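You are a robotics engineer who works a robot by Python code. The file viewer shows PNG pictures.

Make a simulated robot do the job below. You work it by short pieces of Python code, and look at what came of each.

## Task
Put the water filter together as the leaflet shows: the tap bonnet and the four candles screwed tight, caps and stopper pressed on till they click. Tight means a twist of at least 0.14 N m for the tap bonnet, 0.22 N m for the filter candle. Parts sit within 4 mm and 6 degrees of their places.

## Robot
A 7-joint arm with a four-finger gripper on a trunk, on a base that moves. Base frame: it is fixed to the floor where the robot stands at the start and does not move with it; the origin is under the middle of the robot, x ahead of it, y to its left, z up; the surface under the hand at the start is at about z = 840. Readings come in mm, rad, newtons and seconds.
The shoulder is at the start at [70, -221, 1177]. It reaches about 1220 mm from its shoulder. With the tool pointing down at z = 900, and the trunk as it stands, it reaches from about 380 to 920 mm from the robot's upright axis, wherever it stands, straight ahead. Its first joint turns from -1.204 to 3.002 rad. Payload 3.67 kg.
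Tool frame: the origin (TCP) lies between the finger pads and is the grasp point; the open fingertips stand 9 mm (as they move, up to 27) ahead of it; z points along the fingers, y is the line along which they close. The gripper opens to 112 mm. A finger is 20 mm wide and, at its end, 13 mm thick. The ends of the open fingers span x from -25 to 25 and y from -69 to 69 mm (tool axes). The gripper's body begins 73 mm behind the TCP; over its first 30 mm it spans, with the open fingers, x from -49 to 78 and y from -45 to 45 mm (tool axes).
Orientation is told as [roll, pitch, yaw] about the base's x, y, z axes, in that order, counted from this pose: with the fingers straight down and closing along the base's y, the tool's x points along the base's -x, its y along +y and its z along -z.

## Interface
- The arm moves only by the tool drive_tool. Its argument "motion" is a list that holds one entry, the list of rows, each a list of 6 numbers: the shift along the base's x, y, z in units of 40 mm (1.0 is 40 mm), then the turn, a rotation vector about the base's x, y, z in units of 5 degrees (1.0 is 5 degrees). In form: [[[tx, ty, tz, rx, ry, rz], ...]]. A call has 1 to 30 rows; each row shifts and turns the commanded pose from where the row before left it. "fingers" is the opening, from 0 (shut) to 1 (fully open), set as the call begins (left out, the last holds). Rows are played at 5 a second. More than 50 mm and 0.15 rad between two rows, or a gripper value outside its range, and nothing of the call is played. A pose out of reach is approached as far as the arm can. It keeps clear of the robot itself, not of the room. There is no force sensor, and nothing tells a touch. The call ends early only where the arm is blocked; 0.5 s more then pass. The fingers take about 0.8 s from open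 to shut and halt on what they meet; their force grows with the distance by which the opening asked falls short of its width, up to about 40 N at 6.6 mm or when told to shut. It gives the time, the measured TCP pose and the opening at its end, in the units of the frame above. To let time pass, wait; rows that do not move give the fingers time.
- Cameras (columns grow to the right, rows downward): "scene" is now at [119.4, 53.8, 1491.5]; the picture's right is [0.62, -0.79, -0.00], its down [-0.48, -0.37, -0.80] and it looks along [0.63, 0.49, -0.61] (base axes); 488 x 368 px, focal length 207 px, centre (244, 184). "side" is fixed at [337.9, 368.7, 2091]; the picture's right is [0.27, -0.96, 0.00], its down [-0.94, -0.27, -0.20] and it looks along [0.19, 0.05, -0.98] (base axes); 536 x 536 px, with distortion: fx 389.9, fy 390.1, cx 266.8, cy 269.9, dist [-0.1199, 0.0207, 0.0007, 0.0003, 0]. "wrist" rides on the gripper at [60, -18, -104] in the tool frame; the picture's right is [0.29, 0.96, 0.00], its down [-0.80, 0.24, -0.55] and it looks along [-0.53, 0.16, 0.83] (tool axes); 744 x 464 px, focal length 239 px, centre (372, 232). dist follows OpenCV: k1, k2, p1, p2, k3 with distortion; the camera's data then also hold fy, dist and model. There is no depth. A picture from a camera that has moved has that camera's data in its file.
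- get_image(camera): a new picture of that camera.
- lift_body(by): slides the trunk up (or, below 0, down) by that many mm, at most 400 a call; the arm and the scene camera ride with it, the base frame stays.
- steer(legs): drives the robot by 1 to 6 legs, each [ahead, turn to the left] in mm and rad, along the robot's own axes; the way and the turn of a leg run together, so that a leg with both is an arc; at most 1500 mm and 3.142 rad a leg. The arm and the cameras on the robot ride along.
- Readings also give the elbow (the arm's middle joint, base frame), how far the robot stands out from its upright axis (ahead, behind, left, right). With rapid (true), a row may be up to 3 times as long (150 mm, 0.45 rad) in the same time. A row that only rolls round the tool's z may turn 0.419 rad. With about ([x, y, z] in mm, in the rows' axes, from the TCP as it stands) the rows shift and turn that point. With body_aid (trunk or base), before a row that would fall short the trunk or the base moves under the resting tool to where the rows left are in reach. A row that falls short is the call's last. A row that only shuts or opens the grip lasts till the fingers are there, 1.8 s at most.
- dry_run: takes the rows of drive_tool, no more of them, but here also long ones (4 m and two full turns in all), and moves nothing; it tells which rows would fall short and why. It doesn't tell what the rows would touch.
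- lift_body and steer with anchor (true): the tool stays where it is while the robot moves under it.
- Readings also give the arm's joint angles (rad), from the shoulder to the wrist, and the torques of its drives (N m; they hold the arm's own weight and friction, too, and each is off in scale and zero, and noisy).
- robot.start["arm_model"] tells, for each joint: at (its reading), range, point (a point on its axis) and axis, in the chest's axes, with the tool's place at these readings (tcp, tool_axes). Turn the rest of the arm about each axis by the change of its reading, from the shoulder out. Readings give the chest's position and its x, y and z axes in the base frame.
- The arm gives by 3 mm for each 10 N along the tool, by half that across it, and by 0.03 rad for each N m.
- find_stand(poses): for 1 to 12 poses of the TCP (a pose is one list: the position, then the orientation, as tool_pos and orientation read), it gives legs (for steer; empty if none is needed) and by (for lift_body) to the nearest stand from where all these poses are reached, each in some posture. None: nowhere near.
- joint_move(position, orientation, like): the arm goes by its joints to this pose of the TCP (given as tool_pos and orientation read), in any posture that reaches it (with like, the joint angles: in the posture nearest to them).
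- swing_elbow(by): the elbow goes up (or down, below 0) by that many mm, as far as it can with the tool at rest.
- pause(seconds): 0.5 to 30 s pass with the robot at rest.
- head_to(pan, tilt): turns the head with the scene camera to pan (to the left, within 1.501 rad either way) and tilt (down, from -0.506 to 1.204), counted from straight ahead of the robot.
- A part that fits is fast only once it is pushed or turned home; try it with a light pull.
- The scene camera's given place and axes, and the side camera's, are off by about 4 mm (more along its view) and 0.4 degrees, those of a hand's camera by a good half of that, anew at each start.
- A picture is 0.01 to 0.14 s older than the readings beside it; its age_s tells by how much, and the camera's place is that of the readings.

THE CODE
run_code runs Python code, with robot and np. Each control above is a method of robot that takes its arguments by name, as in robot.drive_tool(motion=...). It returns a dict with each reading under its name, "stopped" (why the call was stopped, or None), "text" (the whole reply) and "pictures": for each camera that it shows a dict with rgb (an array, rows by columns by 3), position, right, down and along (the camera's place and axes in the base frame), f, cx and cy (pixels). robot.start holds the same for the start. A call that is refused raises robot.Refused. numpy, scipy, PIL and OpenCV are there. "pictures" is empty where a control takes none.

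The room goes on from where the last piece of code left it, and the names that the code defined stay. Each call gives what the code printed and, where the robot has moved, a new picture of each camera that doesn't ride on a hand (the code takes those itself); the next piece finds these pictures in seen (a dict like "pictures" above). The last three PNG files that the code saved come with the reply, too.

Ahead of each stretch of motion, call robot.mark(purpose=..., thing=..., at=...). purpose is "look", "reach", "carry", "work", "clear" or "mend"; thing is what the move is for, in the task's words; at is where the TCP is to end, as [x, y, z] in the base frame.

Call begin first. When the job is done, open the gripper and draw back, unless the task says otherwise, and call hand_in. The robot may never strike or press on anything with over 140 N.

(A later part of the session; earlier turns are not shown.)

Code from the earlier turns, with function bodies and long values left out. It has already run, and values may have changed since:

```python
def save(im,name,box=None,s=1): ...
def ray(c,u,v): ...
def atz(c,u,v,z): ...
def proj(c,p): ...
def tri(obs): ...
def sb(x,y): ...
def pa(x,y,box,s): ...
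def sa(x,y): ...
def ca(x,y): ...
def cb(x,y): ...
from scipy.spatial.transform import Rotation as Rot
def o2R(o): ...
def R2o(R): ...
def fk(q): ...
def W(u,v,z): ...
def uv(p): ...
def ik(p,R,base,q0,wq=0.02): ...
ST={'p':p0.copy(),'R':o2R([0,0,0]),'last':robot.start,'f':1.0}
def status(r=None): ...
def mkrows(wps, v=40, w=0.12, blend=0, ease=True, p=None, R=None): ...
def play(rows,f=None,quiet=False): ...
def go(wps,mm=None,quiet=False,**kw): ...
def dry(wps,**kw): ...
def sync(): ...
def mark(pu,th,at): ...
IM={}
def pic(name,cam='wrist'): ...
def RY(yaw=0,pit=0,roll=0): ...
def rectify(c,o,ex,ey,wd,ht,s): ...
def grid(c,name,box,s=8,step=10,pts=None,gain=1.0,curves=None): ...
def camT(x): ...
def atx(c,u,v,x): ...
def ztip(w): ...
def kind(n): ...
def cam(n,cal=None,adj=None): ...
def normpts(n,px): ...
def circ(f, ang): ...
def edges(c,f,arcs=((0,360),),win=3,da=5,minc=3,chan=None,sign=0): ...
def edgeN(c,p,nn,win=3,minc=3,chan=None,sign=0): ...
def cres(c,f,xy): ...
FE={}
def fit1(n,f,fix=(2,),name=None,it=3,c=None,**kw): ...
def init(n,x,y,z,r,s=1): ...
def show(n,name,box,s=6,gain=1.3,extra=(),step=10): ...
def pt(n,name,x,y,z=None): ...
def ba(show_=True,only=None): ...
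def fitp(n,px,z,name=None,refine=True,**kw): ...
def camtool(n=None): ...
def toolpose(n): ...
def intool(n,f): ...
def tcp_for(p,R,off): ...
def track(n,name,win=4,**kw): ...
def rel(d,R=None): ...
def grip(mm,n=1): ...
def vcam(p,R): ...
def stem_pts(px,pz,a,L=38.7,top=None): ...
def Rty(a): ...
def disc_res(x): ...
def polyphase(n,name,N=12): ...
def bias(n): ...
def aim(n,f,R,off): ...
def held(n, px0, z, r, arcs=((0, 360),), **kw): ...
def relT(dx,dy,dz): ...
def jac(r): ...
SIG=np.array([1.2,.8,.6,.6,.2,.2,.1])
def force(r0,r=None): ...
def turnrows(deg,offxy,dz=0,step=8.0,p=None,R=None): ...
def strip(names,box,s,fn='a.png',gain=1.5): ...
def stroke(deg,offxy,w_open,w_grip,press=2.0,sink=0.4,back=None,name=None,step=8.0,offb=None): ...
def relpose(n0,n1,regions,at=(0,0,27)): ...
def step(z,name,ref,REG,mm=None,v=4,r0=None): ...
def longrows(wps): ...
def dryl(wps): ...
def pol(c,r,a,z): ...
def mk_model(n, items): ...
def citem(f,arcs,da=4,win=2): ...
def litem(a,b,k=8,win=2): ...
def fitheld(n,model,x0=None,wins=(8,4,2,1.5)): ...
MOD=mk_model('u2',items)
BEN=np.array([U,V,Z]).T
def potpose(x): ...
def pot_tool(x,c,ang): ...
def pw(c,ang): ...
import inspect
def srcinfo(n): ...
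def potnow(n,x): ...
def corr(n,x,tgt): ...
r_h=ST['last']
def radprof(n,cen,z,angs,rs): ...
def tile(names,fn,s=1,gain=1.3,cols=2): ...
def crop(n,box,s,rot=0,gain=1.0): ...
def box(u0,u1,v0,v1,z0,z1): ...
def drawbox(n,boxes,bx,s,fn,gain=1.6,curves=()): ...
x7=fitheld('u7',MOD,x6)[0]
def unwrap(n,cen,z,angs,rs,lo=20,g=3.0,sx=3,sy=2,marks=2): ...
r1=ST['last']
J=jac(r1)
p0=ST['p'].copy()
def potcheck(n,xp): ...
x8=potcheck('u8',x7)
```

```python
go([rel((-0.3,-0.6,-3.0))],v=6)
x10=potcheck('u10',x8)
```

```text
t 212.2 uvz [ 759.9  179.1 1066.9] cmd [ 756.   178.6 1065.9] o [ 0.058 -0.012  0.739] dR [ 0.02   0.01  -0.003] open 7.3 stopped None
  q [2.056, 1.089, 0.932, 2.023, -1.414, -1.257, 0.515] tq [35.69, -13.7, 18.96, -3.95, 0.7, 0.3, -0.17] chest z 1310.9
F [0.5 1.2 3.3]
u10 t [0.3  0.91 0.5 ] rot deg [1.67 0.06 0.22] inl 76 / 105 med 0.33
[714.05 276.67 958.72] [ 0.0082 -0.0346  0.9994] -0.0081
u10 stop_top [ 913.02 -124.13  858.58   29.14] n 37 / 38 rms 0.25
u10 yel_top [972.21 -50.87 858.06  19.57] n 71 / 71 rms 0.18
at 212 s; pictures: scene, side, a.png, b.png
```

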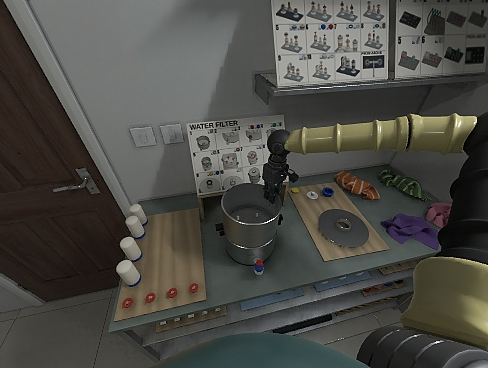

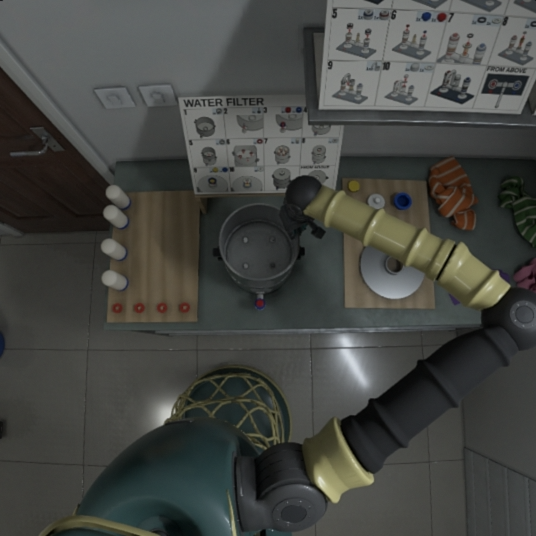

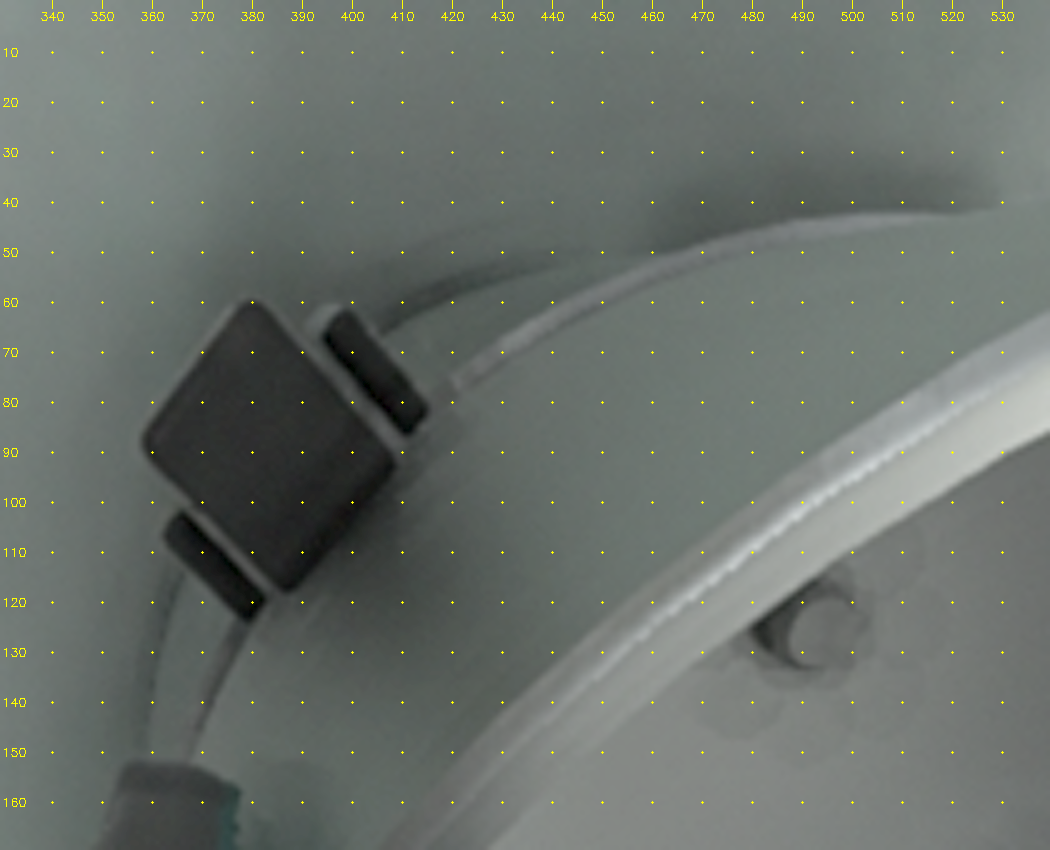

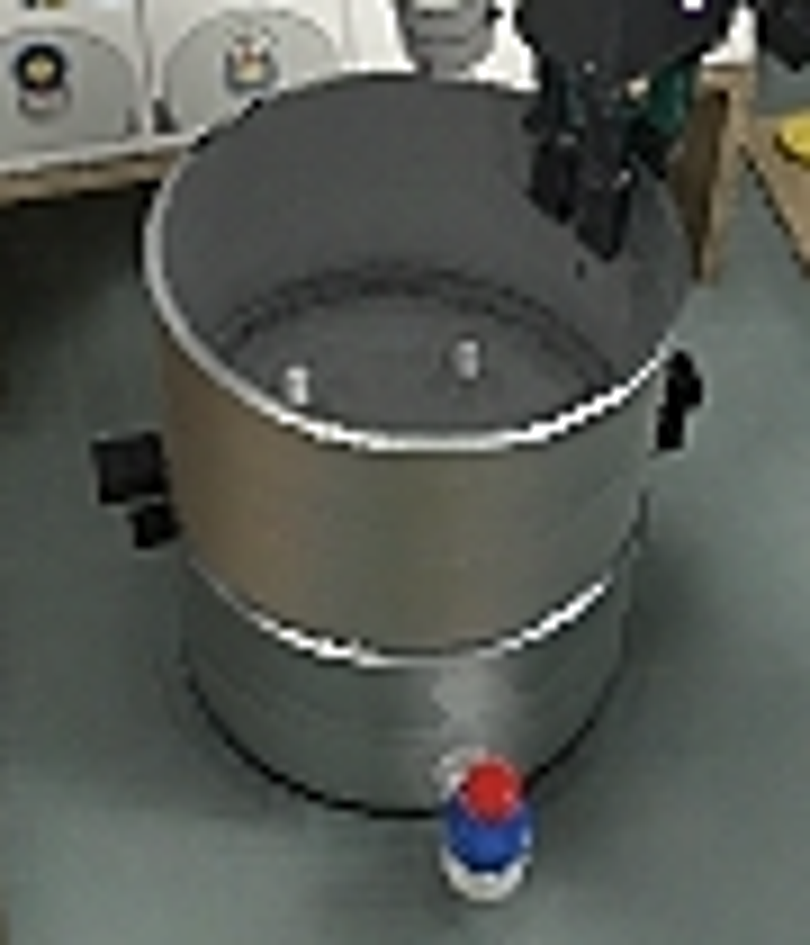

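```python
go([rel((0.5,-3.0,0.0))],v=5)
x11=potcheck('u11',x10)
```

```text
t 212.5 uvz [ 759.5  178.6 1066.7] cmd [ 756.5  175.6 1065.9] o [ 0.052 -0.01   0.733] dR [ 0.014  0.008 -0.009] open 7.3 stopped None
  q [2.058, 1.091, 0.929, 2.025, -1.419, -1.258, 0.522] tq [38.97, -12.88, 19.3, -5.42, -0.44, -0.95, -0.28] chest z 1309.9
F [ 0.2  7.7 -1.2]
u11 t [0.36 0.91 0.5 ] rot deg [ 1.6  -0.02  0.32] inl 75 / 105 med 0.31
[714.73 276.04 956.66] [ 0.0064 -0.0293  0.9996] -0.0164
u11 stop_top [ 912.19 -123.75  858.58   29.  ] n 40 / 42 rms 0.25
u11 yel_top [971.04 -50.82 858.06  19.5 ] n 71 / 71 rms 0.15
at 213 s; pictures: scene, side, a.png, b.png
```

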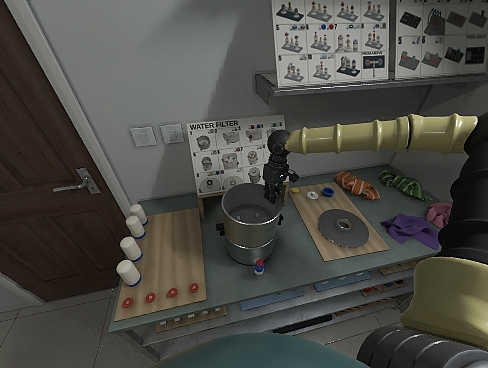

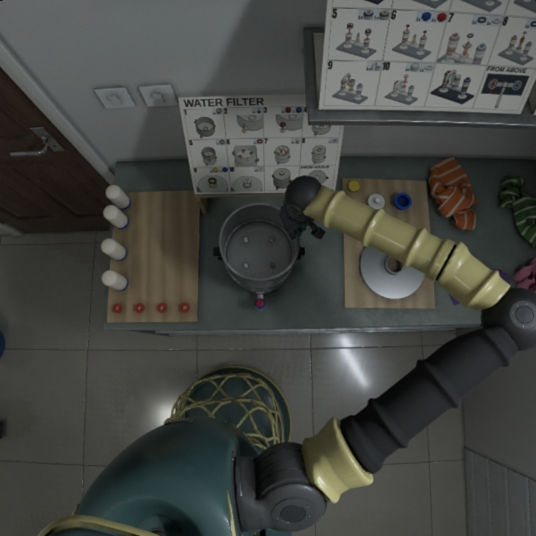

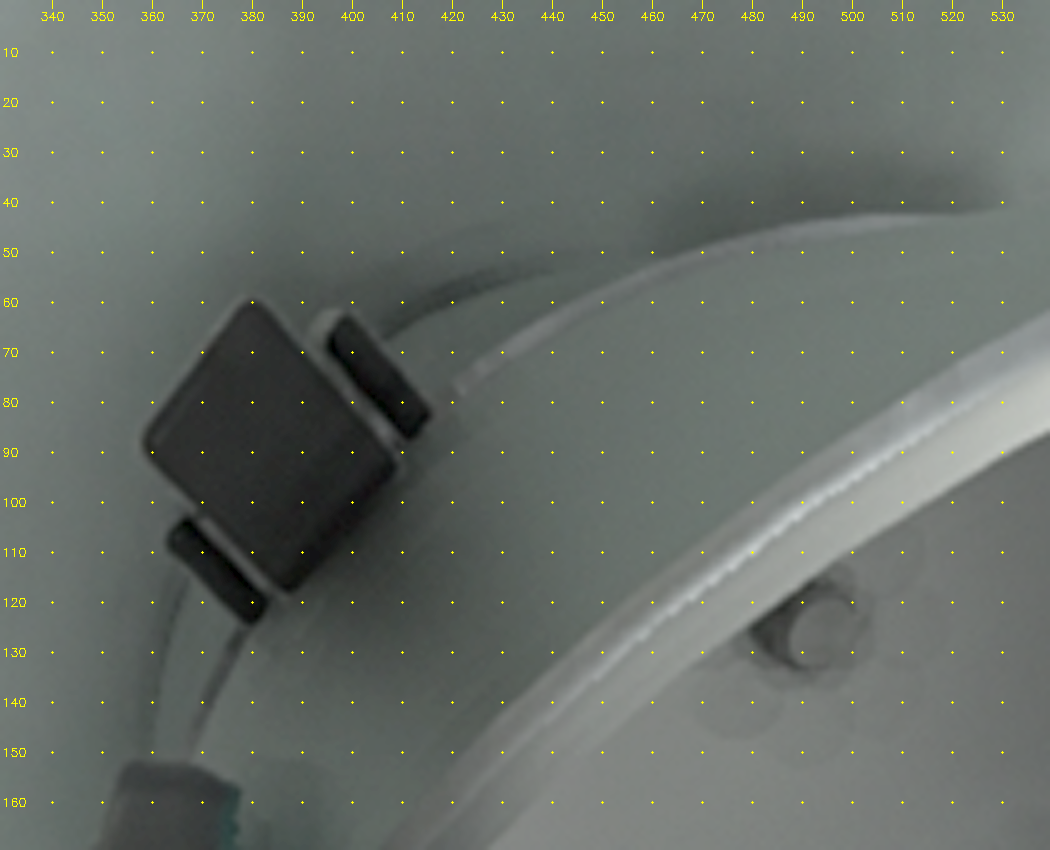

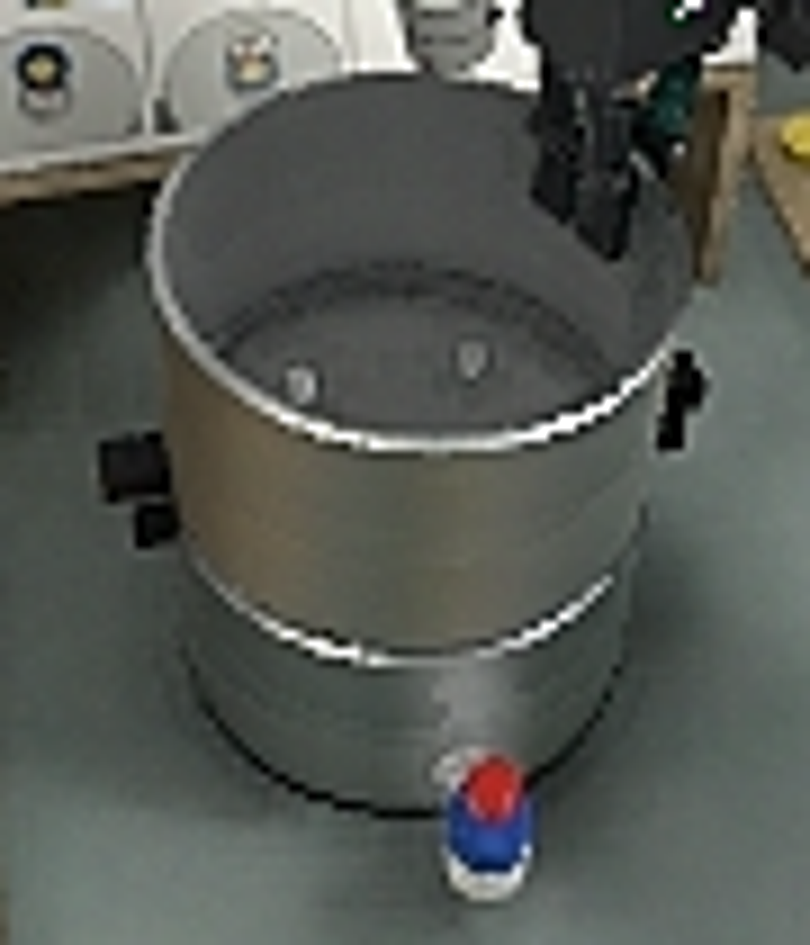

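```python
dRm=Rot.from_rotvec(BEN@np.array([-0.008,0,0.0])).as_matrix()
print(BEN.T@dRm@np.array([0,0,1.]))
p0=ST['p'].copy()
go([(p0+BEN@np.array([0.0,2.5,-0.5]),dRm@ST['R']),(p0+BEN@np.array([0.0,4.5,-2.0]),dRm@ST['R'])],v=6)
x12=potcheck('u12',x11)
```

```text
[0.         0.00799991 0.999968  ]
t 213.2 uvz [ 759.1  181.7 1065.3] cmd [ 756.5  180.1 1063.9] o [ 0.032 -0.006  0.737] dR [ 0.004 -0.    -0.005] open 7.3 stopped None
  q [2.058, 1.077, 0.922, 2.028, -1.431, -1.262, 0.534] tq [36.24, -14.08, 19.83, -4.44, 0.33, 0.55, -0.23] chest z 1310.0
F [-1.3  1.   2.6]
u12 t [-1.24  1.48 -0.02] rot deg [2.2  0.99 0.25] inl 61 / 105 med 0.44
[714.16 275.71 952.79] [0.0128 0.0062 0.9999] -0.0105
u12 stop_top [ 912.69 -123.88  858.58   29.14] n 44 / 44 rms 0.22
u12 yel_top [971.93 -50.86 858.06  19.52] n 72 / 72 rms 0.19
at 213 s; pictures: scene, side, a.png, b.png
```

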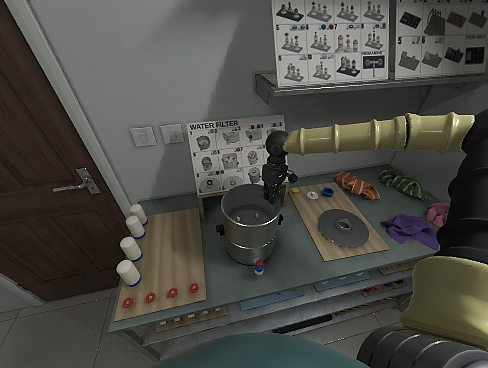

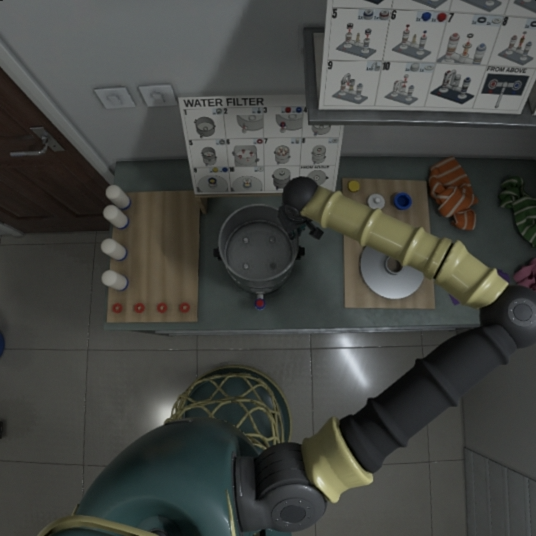

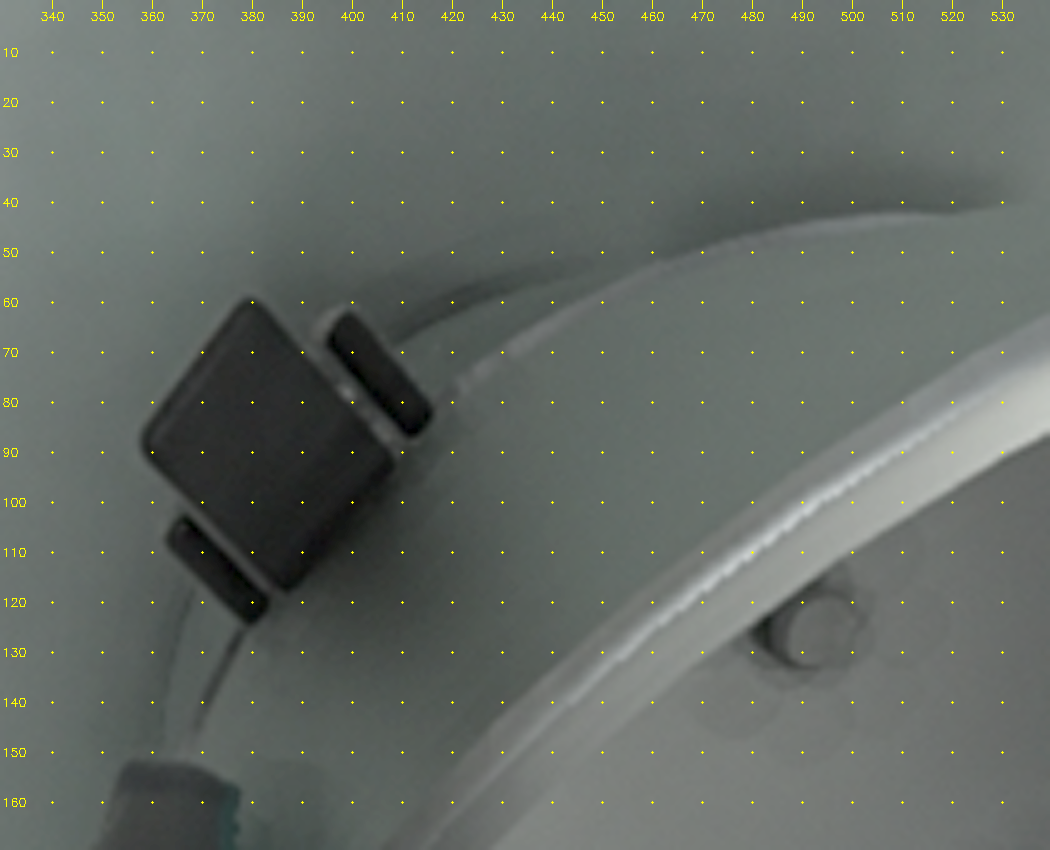

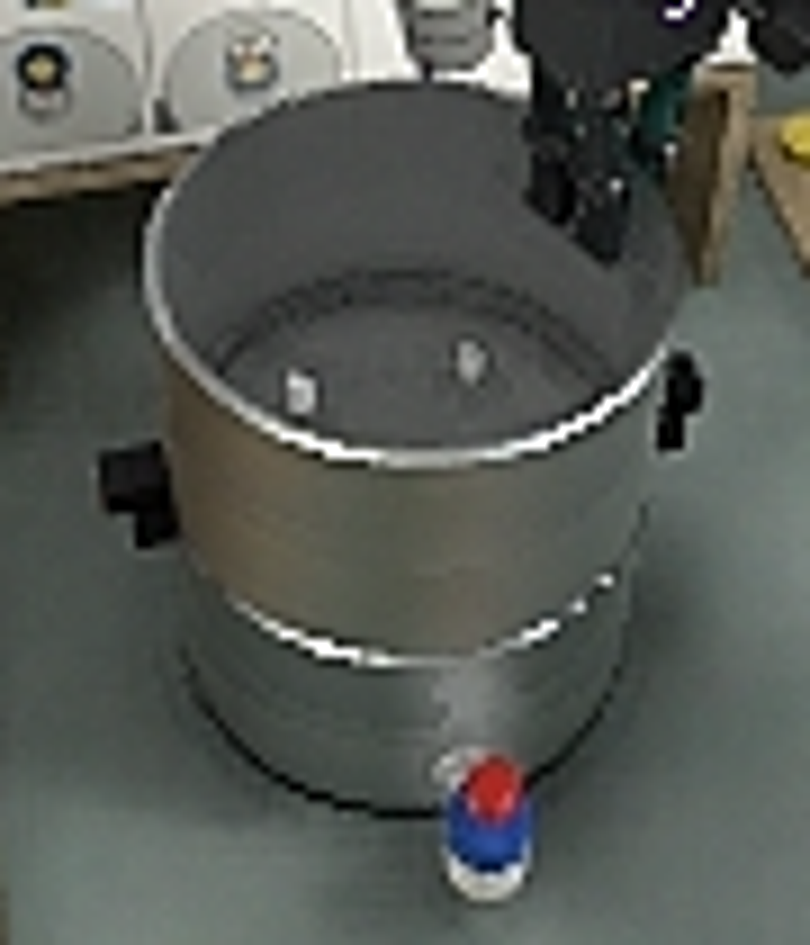

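```python
go([rel((0,0,-3.0))],v=8)
x13=potcheck('u13',x11)
```

```text
t 213.9 uvz [ 759.2  181.9 1065.3] cmd [ 756.5  180.1 1060.9] o [ 0.032 -0.006  0.739] dR [ 0.004 -0.    -0.003] open 7.3 stopped None
  q [2.053, 1.079, 0.929, 2.028, -1.435, -1.264, 0.534] tq [32.89, -13.57, 15.34, -3.67, 0.36, 0.24, -0.39] chest z 1310.0
F [-0.2  1.8 10.4]
u13 t [-1.13  1.46 -0.06] rot deg [2.25 0.92 0.3 ] inl 68 / 105 med 0.39
[714.28 275.69 952.67] [0.0109 0.007  0.9999] -0.0097
u13 stop_top [ 912.51 -123.61  858.58   29.04] n 43 / 43 rms 0.22
u13 yel_top [971.57 -50.56 858.06  19.56] n 70 / 70 rms 0.16
at 214 s; pictures: scene, side, a.png, b.png
```

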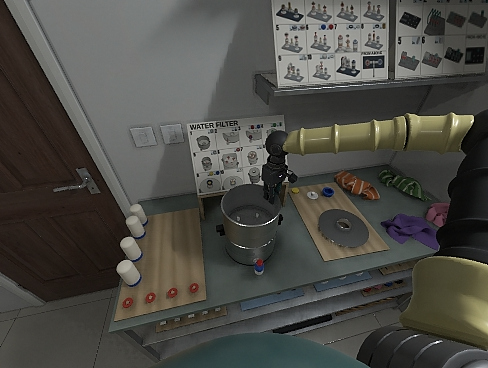

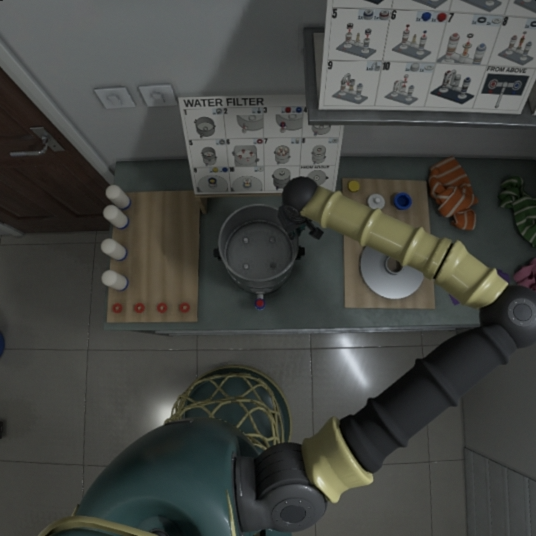

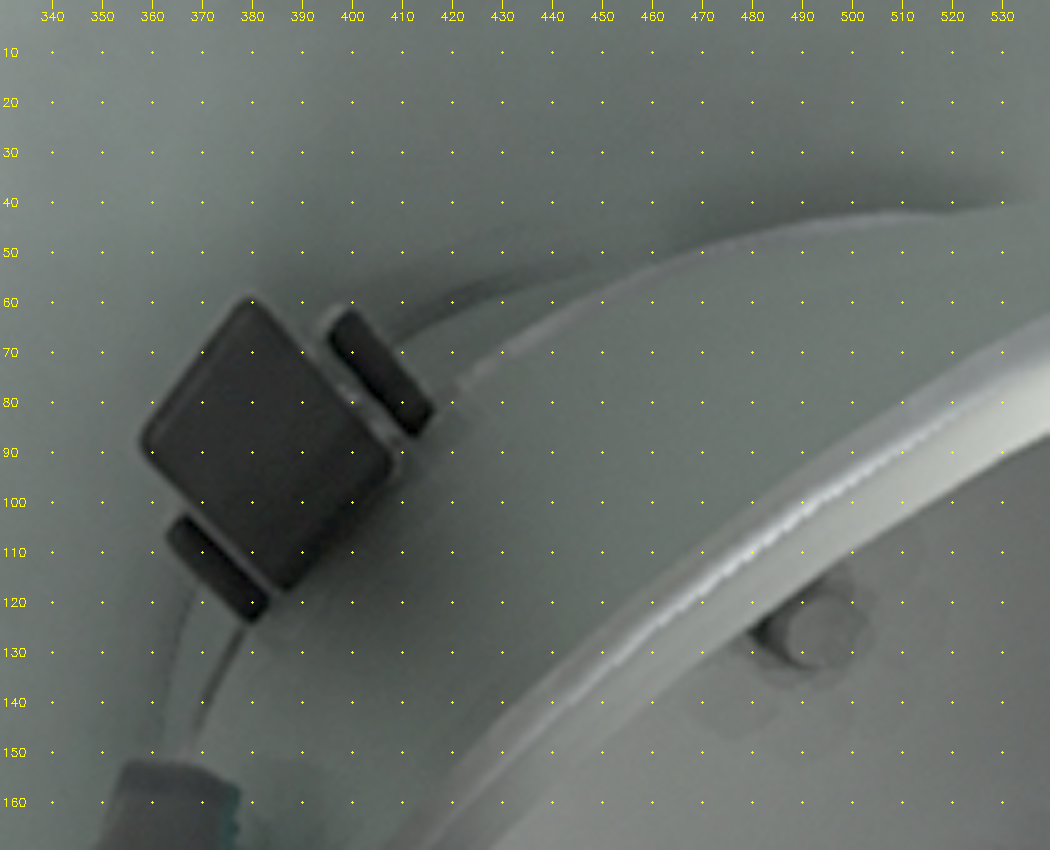

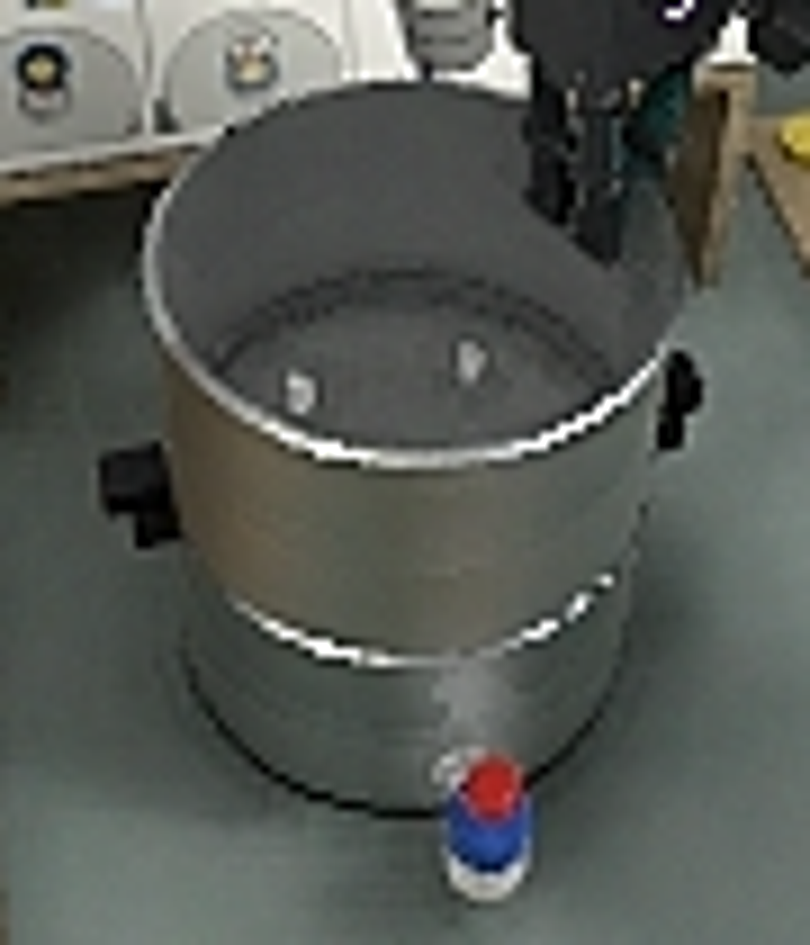

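```python
print(ST['R'].round(3)); print(RY(np.radians(25)).round(3)); print(RY(0).round(3))
```

```text
[[-0.737 -0.676 -0.018]
 [-0.676  0.737  0.023]
 [-0.003  0.029 -1.   ]]
[[-0.743 -0.669  0.   ]
 [-0.669  0.743  0.   ]
 [ 0.     0.    -1.   ]]
[[-0.956 -0.292  0.   ]
 [-0.292  0.956  0.   ]
 [ 0.     0.    -1.   ]]
at 214 s; pictures: none, as the robot has not moved
```

```python
rad=np.radians
p0=ST['p'].copy()
mark('clear','upper pot',p0+np.array([0,0,70.]))
go([(p0+np.array([0,0,2.5]),None)],mm=26,v=8,quiet=True)
grip(26,1)
pic('u14')
go([(p0+np.array([0,0,66.]),None)],v=120,quiet=True)
mark('reach','washer',W(745,300,1150))
go([(W(750,240,1147),RY(rad(15))),(W(742,305,1150),RY(rad(8)))],mm=44)
pic('v0'); save(IM['v0']['rgb'],'a.png') if False else None
grid(IM['v0'],'a.png',(0,0,744,464),s=2,step=50,gain=1.3)
```

```text
t 215.0 uvz [ 759.7  179.9 1065.8] cmd [ 756.5  180.1 1063.4] o [ 0.03  -0.004  0.736] dR [ 0.002 -0.    -0.006] open 25.3 stopped None
  q [2.056, 1.075, 0.925, 2.028, -1.435, -1.265, 0.538] tq [34.51, -14.05, 17.68, -3.49, 0.17, 0.18, -0.12] chest z 1310.7
Traceback (most recent call last):
  File "code111", line 7, in <module>
    go([(p0+np.array([0,0,66.]),None)],v=120,quiet=True)
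    ~~^^^^^^^^^^^^^^^^^^^^^^^^^^^^^^^^^^^^^^^^^^^^^^^^^^
  File "code7", line 49, in go
    return play(rows,None if mm is None else mm/112,quiet)
  File "code7", line 40, in play
    r=robot.drive_tool(motion=[rows[i:i+30]],**kw)
Refused: row 1 steps farther than a row can; nothing moved
at 215 s; pictures: scene, side
```

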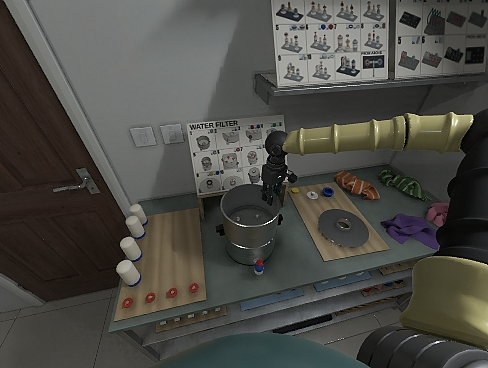

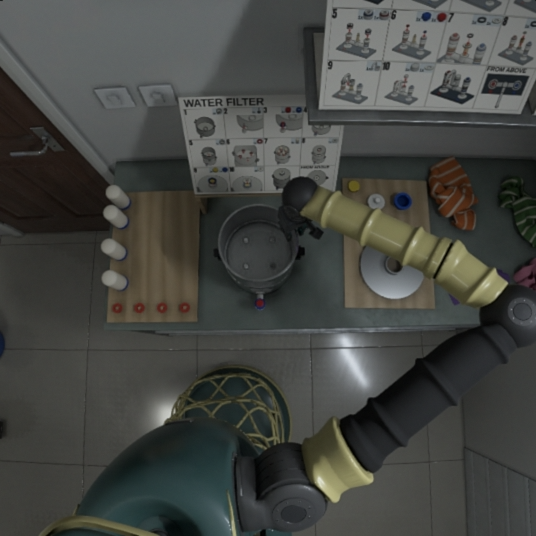

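```python
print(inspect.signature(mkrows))
rows=mkrows([(p0+np.array([0,0,75.]),None),(W(750,240,1147),RY(rad(15))),(W(742,305,1150),RY(rad(8)))])
print(np.round(rows,2) if not isinstance(rows,tuple) else rows)
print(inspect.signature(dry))
```

```text
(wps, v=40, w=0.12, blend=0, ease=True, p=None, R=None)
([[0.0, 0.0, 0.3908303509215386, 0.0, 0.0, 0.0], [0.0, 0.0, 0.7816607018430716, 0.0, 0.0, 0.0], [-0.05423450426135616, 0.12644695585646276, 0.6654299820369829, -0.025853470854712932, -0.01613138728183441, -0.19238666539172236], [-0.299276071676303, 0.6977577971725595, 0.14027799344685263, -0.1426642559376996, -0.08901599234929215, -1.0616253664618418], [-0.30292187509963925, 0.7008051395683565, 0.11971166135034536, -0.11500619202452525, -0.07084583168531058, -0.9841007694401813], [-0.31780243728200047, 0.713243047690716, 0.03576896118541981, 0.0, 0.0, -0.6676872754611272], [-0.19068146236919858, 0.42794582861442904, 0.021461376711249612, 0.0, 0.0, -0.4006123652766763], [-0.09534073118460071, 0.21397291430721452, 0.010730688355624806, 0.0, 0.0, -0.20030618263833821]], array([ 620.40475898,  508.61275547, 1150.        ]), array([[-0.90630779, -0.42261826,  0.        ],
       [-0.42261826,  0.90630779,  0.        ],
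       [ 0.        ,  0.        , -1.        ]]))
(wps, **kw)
at 215 s; pictures: none, as the robot has not moved
```

```python
mark('clear','upper pot',W(742,305,1150))
go([(p0+np.array([0,0,78.]),None),(W(750,240,1149),RY(rad(15))),(W(742,305,1150),RY(rad(8)))],v=35)
pic('v0')
grid(IM['v0'],'a.png',(0,0,744,464),s=2,step=50,gain=1.3)
```

```text
t 217.1 uvz [ 744.3  306.8 1150.5] cmd [ 742.  305. 1150.] o [-0.003 -0.005  0.437] dR [-0.001 -0.006  0.001] open 25.3 stopped None
  q [2.138, 0.853, 1.002, 2.051, -1.3, -1.304, 1.04] tq [37.05, -11.04, 16.53, -5.07, 0.08, 0.32, -0.29] chest z 1309.2
at 217 s; pictures: scene, side, a.png
```

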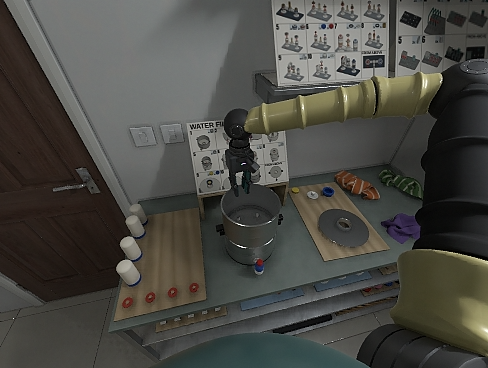

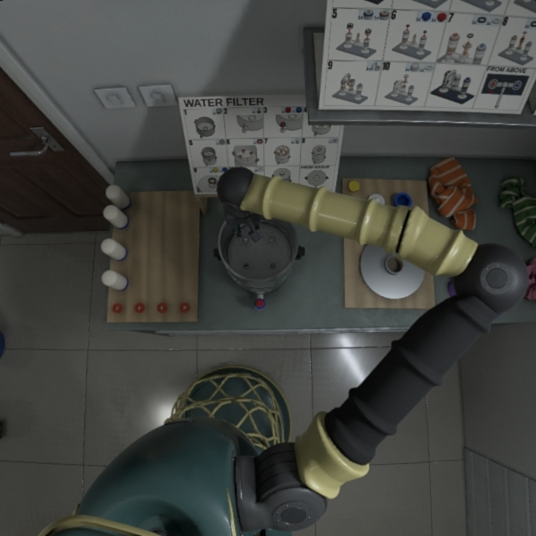

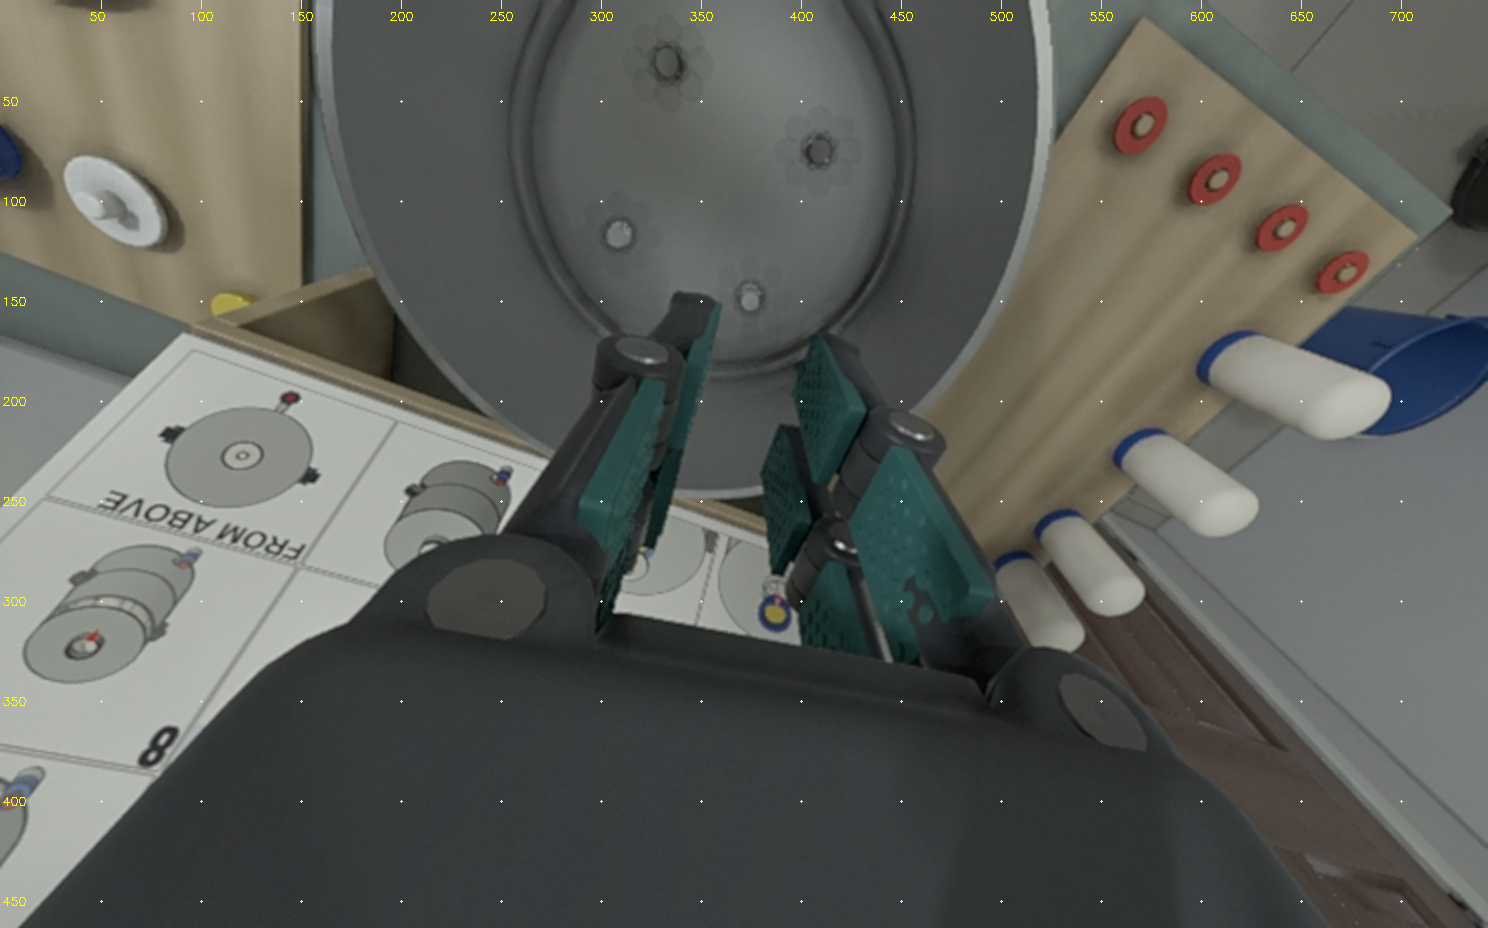

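```python
for k in ['stop_top','w0','w1','w2','w3']: print(np.round(FE[k],1)); track('v0',k)
a=crop('v0',(290,10,440,170),6,0,1.6); a.save('a.png')
grid(IM['v0'],'b.png',(480,30,720,340),s=5,step=20,gain=1.2)
print(FE['studA'],FE['studB'],FE['studC'])
```

```text
[ 913.  -123.5  858.6   28.7]
v0 stop_top [ 913.75 -124.4   858.58   28.86] n 71 / 72 rms 0.29
[567.  516.8 857.9  16. ]
v0 w0 [566.31 518.07 857.89  15.85] n 68 / 72 rms 0.25
[567.4 591.1 858.6  15.9]
v0 w1 [566.87 591.83 858.57  15.77] n 66 / 72 rms 0.22
[567.8 665.1 858.5  16.3]
v0 w2 [567.16 665.85 858.46  15.89] n 63 / 72 rms 0.27
[568.2 738.  859.4  16.2]
v0 w3 [567.72 738.75 859.45  15.8 ] n 66 / 72 rms 0.2
[734.07587497 628.87401215 865.47351052] [814.97050609 630.21220477 863.32963547] [814.62388862 550.37217306 864.        ]
at 217 s; pictures: a.png, b.png
```

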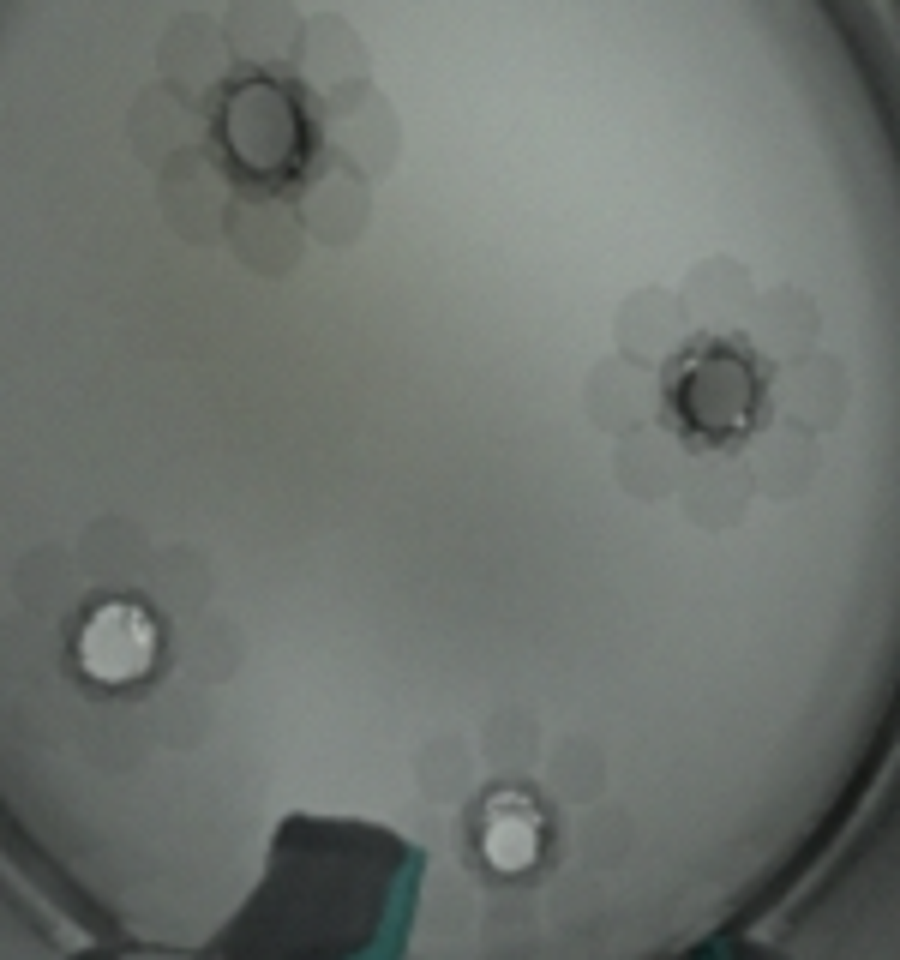

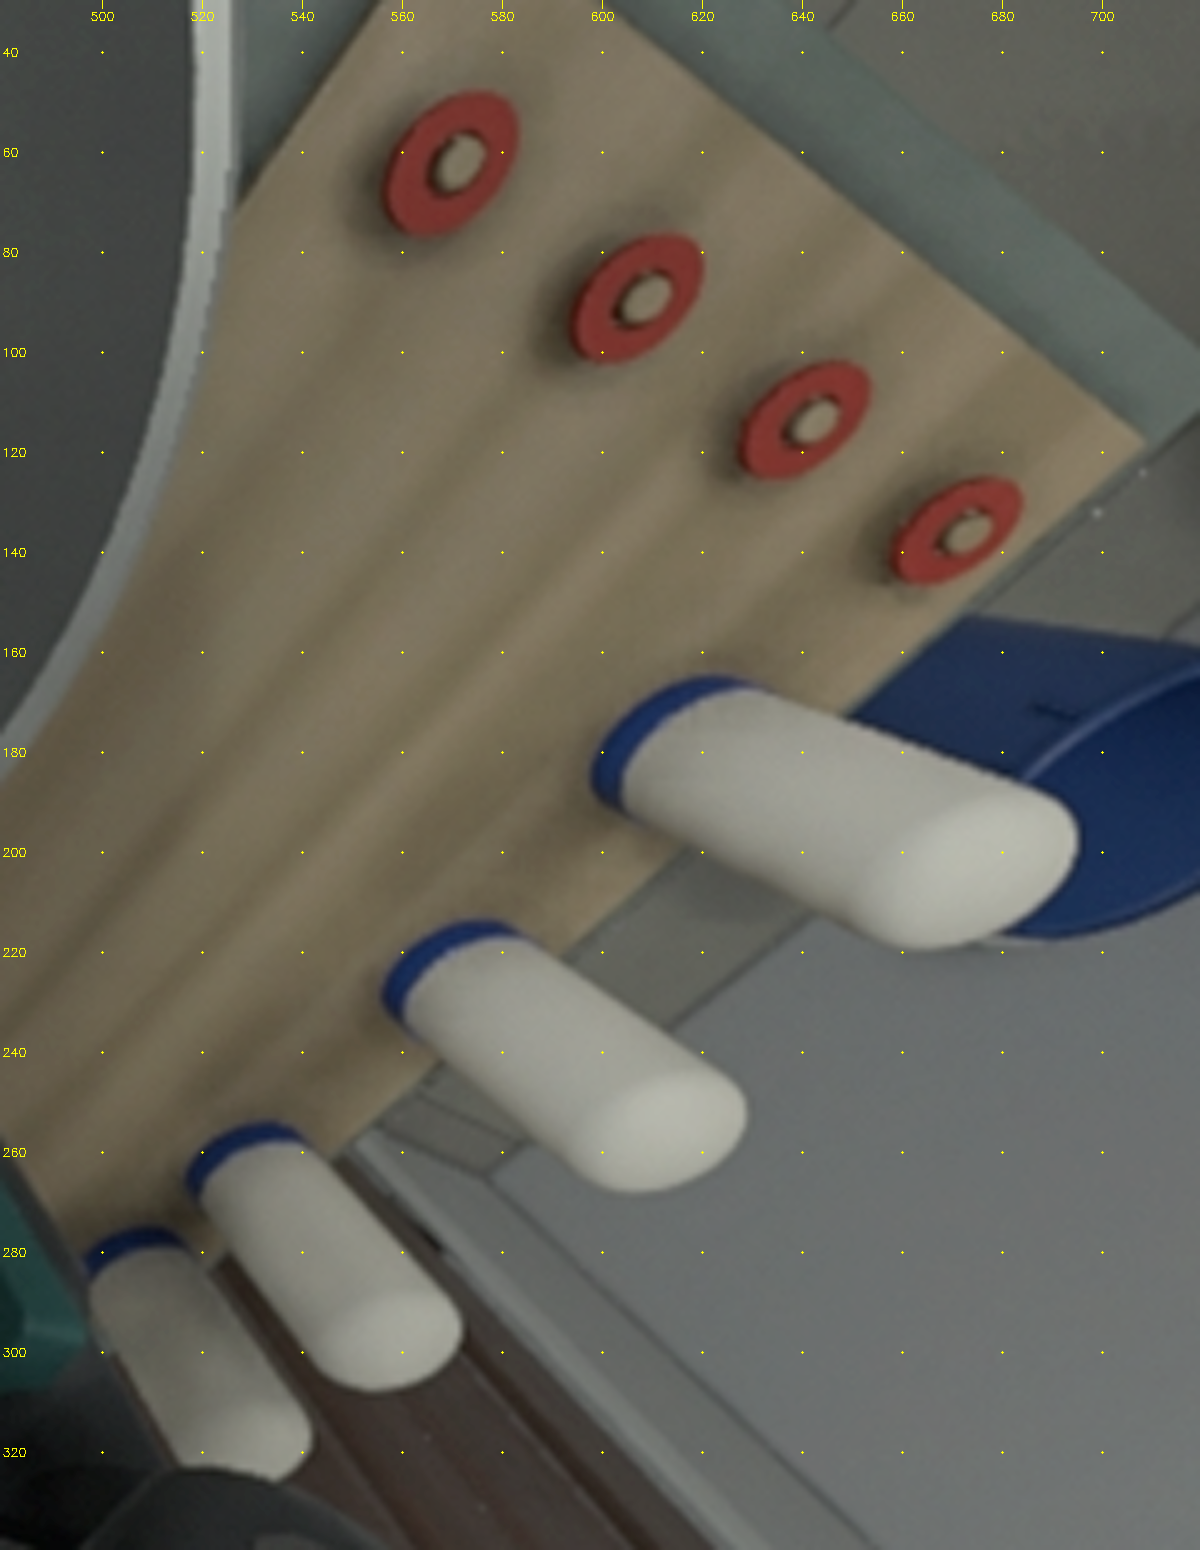

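```python
c=cam('v0')
for nm,(x,y) in dict(sD=(333.3,30.3),sC=(409.8,74.8),sB=(308.7,117),sA=(374.4,150.2)).items():
    f=init('v0',x,y,968.5,5.6); 
    f=fit1('v0',f,name=nm,win=2.5)
fit1('v0',[714.5,275.5,1086.5,103.2],name='up2_in',fix=(2,),arcs=((-150,-20),(60,150)))
fit1('v0',[714.5,275.5,1086.5,108.0],name='up2_out',fix=(2,),arcs=((-150,-20),(60,150)))
# candles: base bottom edge
base=[[(597.6,185),(599.5,178),(605,171.5),(613,166.5),(622,164.6),(628,165.5)],
[(555.8,228),(558,222.5),(563,217.5),(570,214.3),(577,213.6)],
[(516.4,264),(519,259.5),(524,256),(531,253.8),(537,254.2)],
[(496.3,282),(500,278),(505,275.6),(511,274.9)]]
for b in base: fitp('v0',b,848,refine=False)
show('v0','a.png',(140,0,560,260),s=3.5,extra=[FE['up2_in'],FE['up2_out']])
```

```text
v0 sD [674.52 234.06 968.5    4.91] n 69 / 69 rms 0.11
v0 sC [674.92 315.08 968.5    6.85] n 49 / 70 rms 0.43
v0 sB [753.56 234.89 968.5    6.32] n 64 / 72 rms 0.42
v0 sA [755.88 314.67 968.5    5.02] n 72 / 72 rms 0.12
v0 up2_in [ 715.19  274.37 1086.5   103.44] n 29 / 29 rms 0.09
v0 up2_out [ 715.82  274.38 1086.5   107.7 ] n 24 / 28 rms 0.41
v0 None [651.   734.51 848.    25.53]
v0 None [752.39 742.89 848.    24.57]
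v0 None [863.08 745.85 848.    26.46]
v0 None [931.43 744.54 848.    24.91]
at 217 s; pictures: a.png
```

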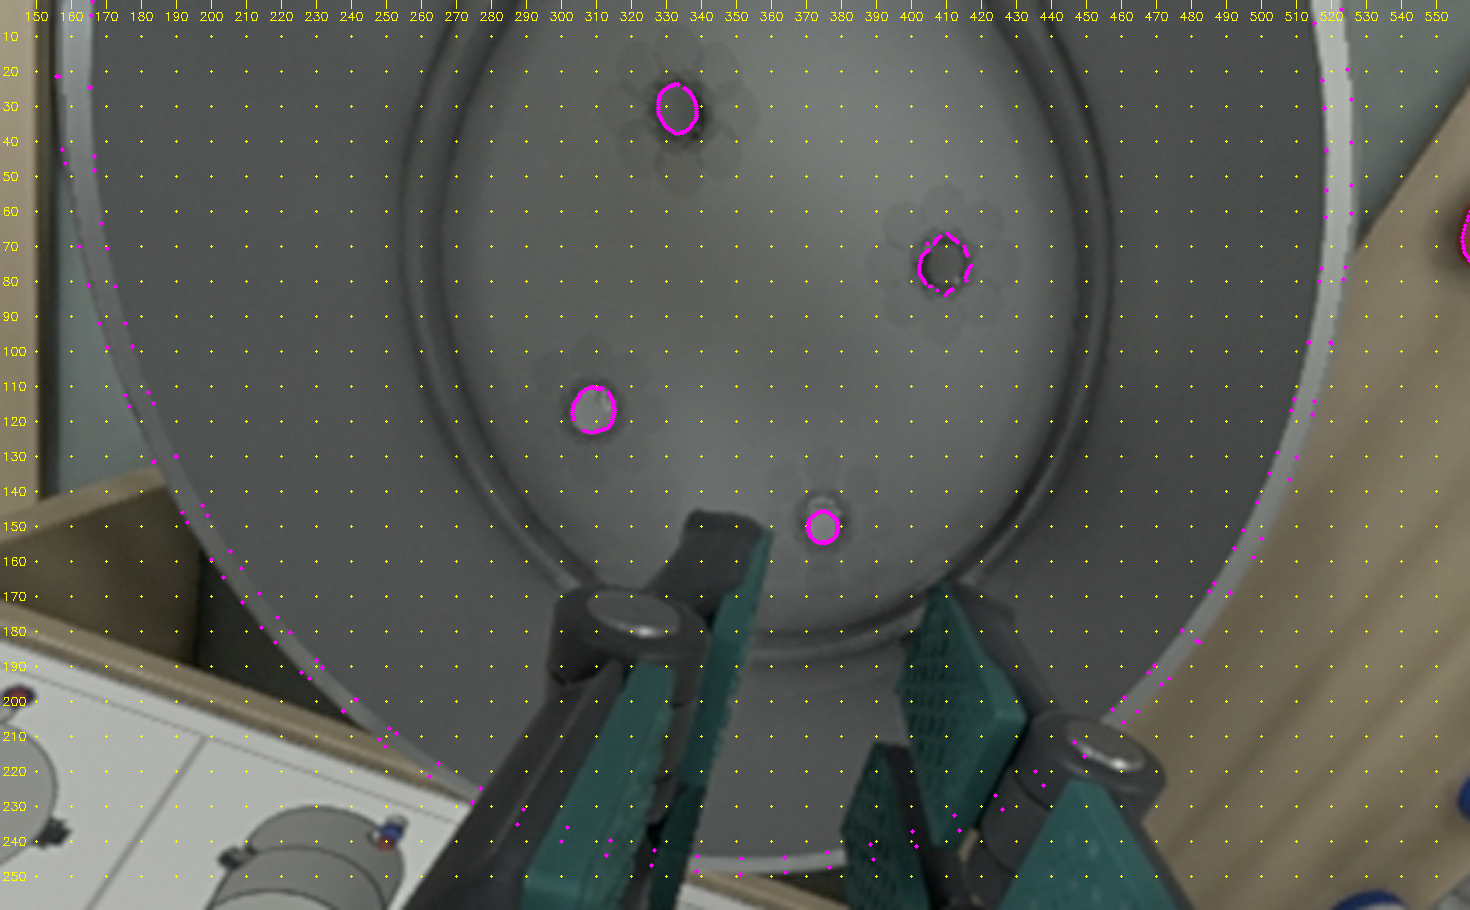

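```python
XO=-17.0
OFFW=np.array([XO-0.8,-0.8,0.0])
R0=RY(0)
pw=W(567.7,738.2,858)
pT=tcp_for(pw,R0,OFFW)+np.array([0,0,26+32])-BEN@np.array([2.3,0.8,1.3])
print(uv(pT))
wps=[(W(640,470,1120),RY(rad(4))),(W(560,650,1010),R0),(pT,R0)]
print(dry(wps,blend=30))
mark('reach','washer',pT-np.array([0,0,34.]))
go(wps,mm=44,blend=30)
pic('v1')
grid(IM['v1'],'a.png',(0,0,744,464),s=2,step=50,gain=1.2)
```

```text
[547.6 738.2 914.7]
16 every row is in reach
every row is in reach
t 220.8 uvz [549.8 739.  915.8] cmd [547.6 738.2 914.7] o [ 0.001 -0.002  0.293] dR [ 0.001 -0.002  0.293] open 43.5 stopped None
  q [1.778, -0.075, 1.037, 1.841, -1.497, -0.991, 1.963] tq [43.91, 2.8, 14.83, -1.53, -0.05, 0.31, -0.21] chest z 1309.6
at 221 s; pictures: scene, side, a.png
```

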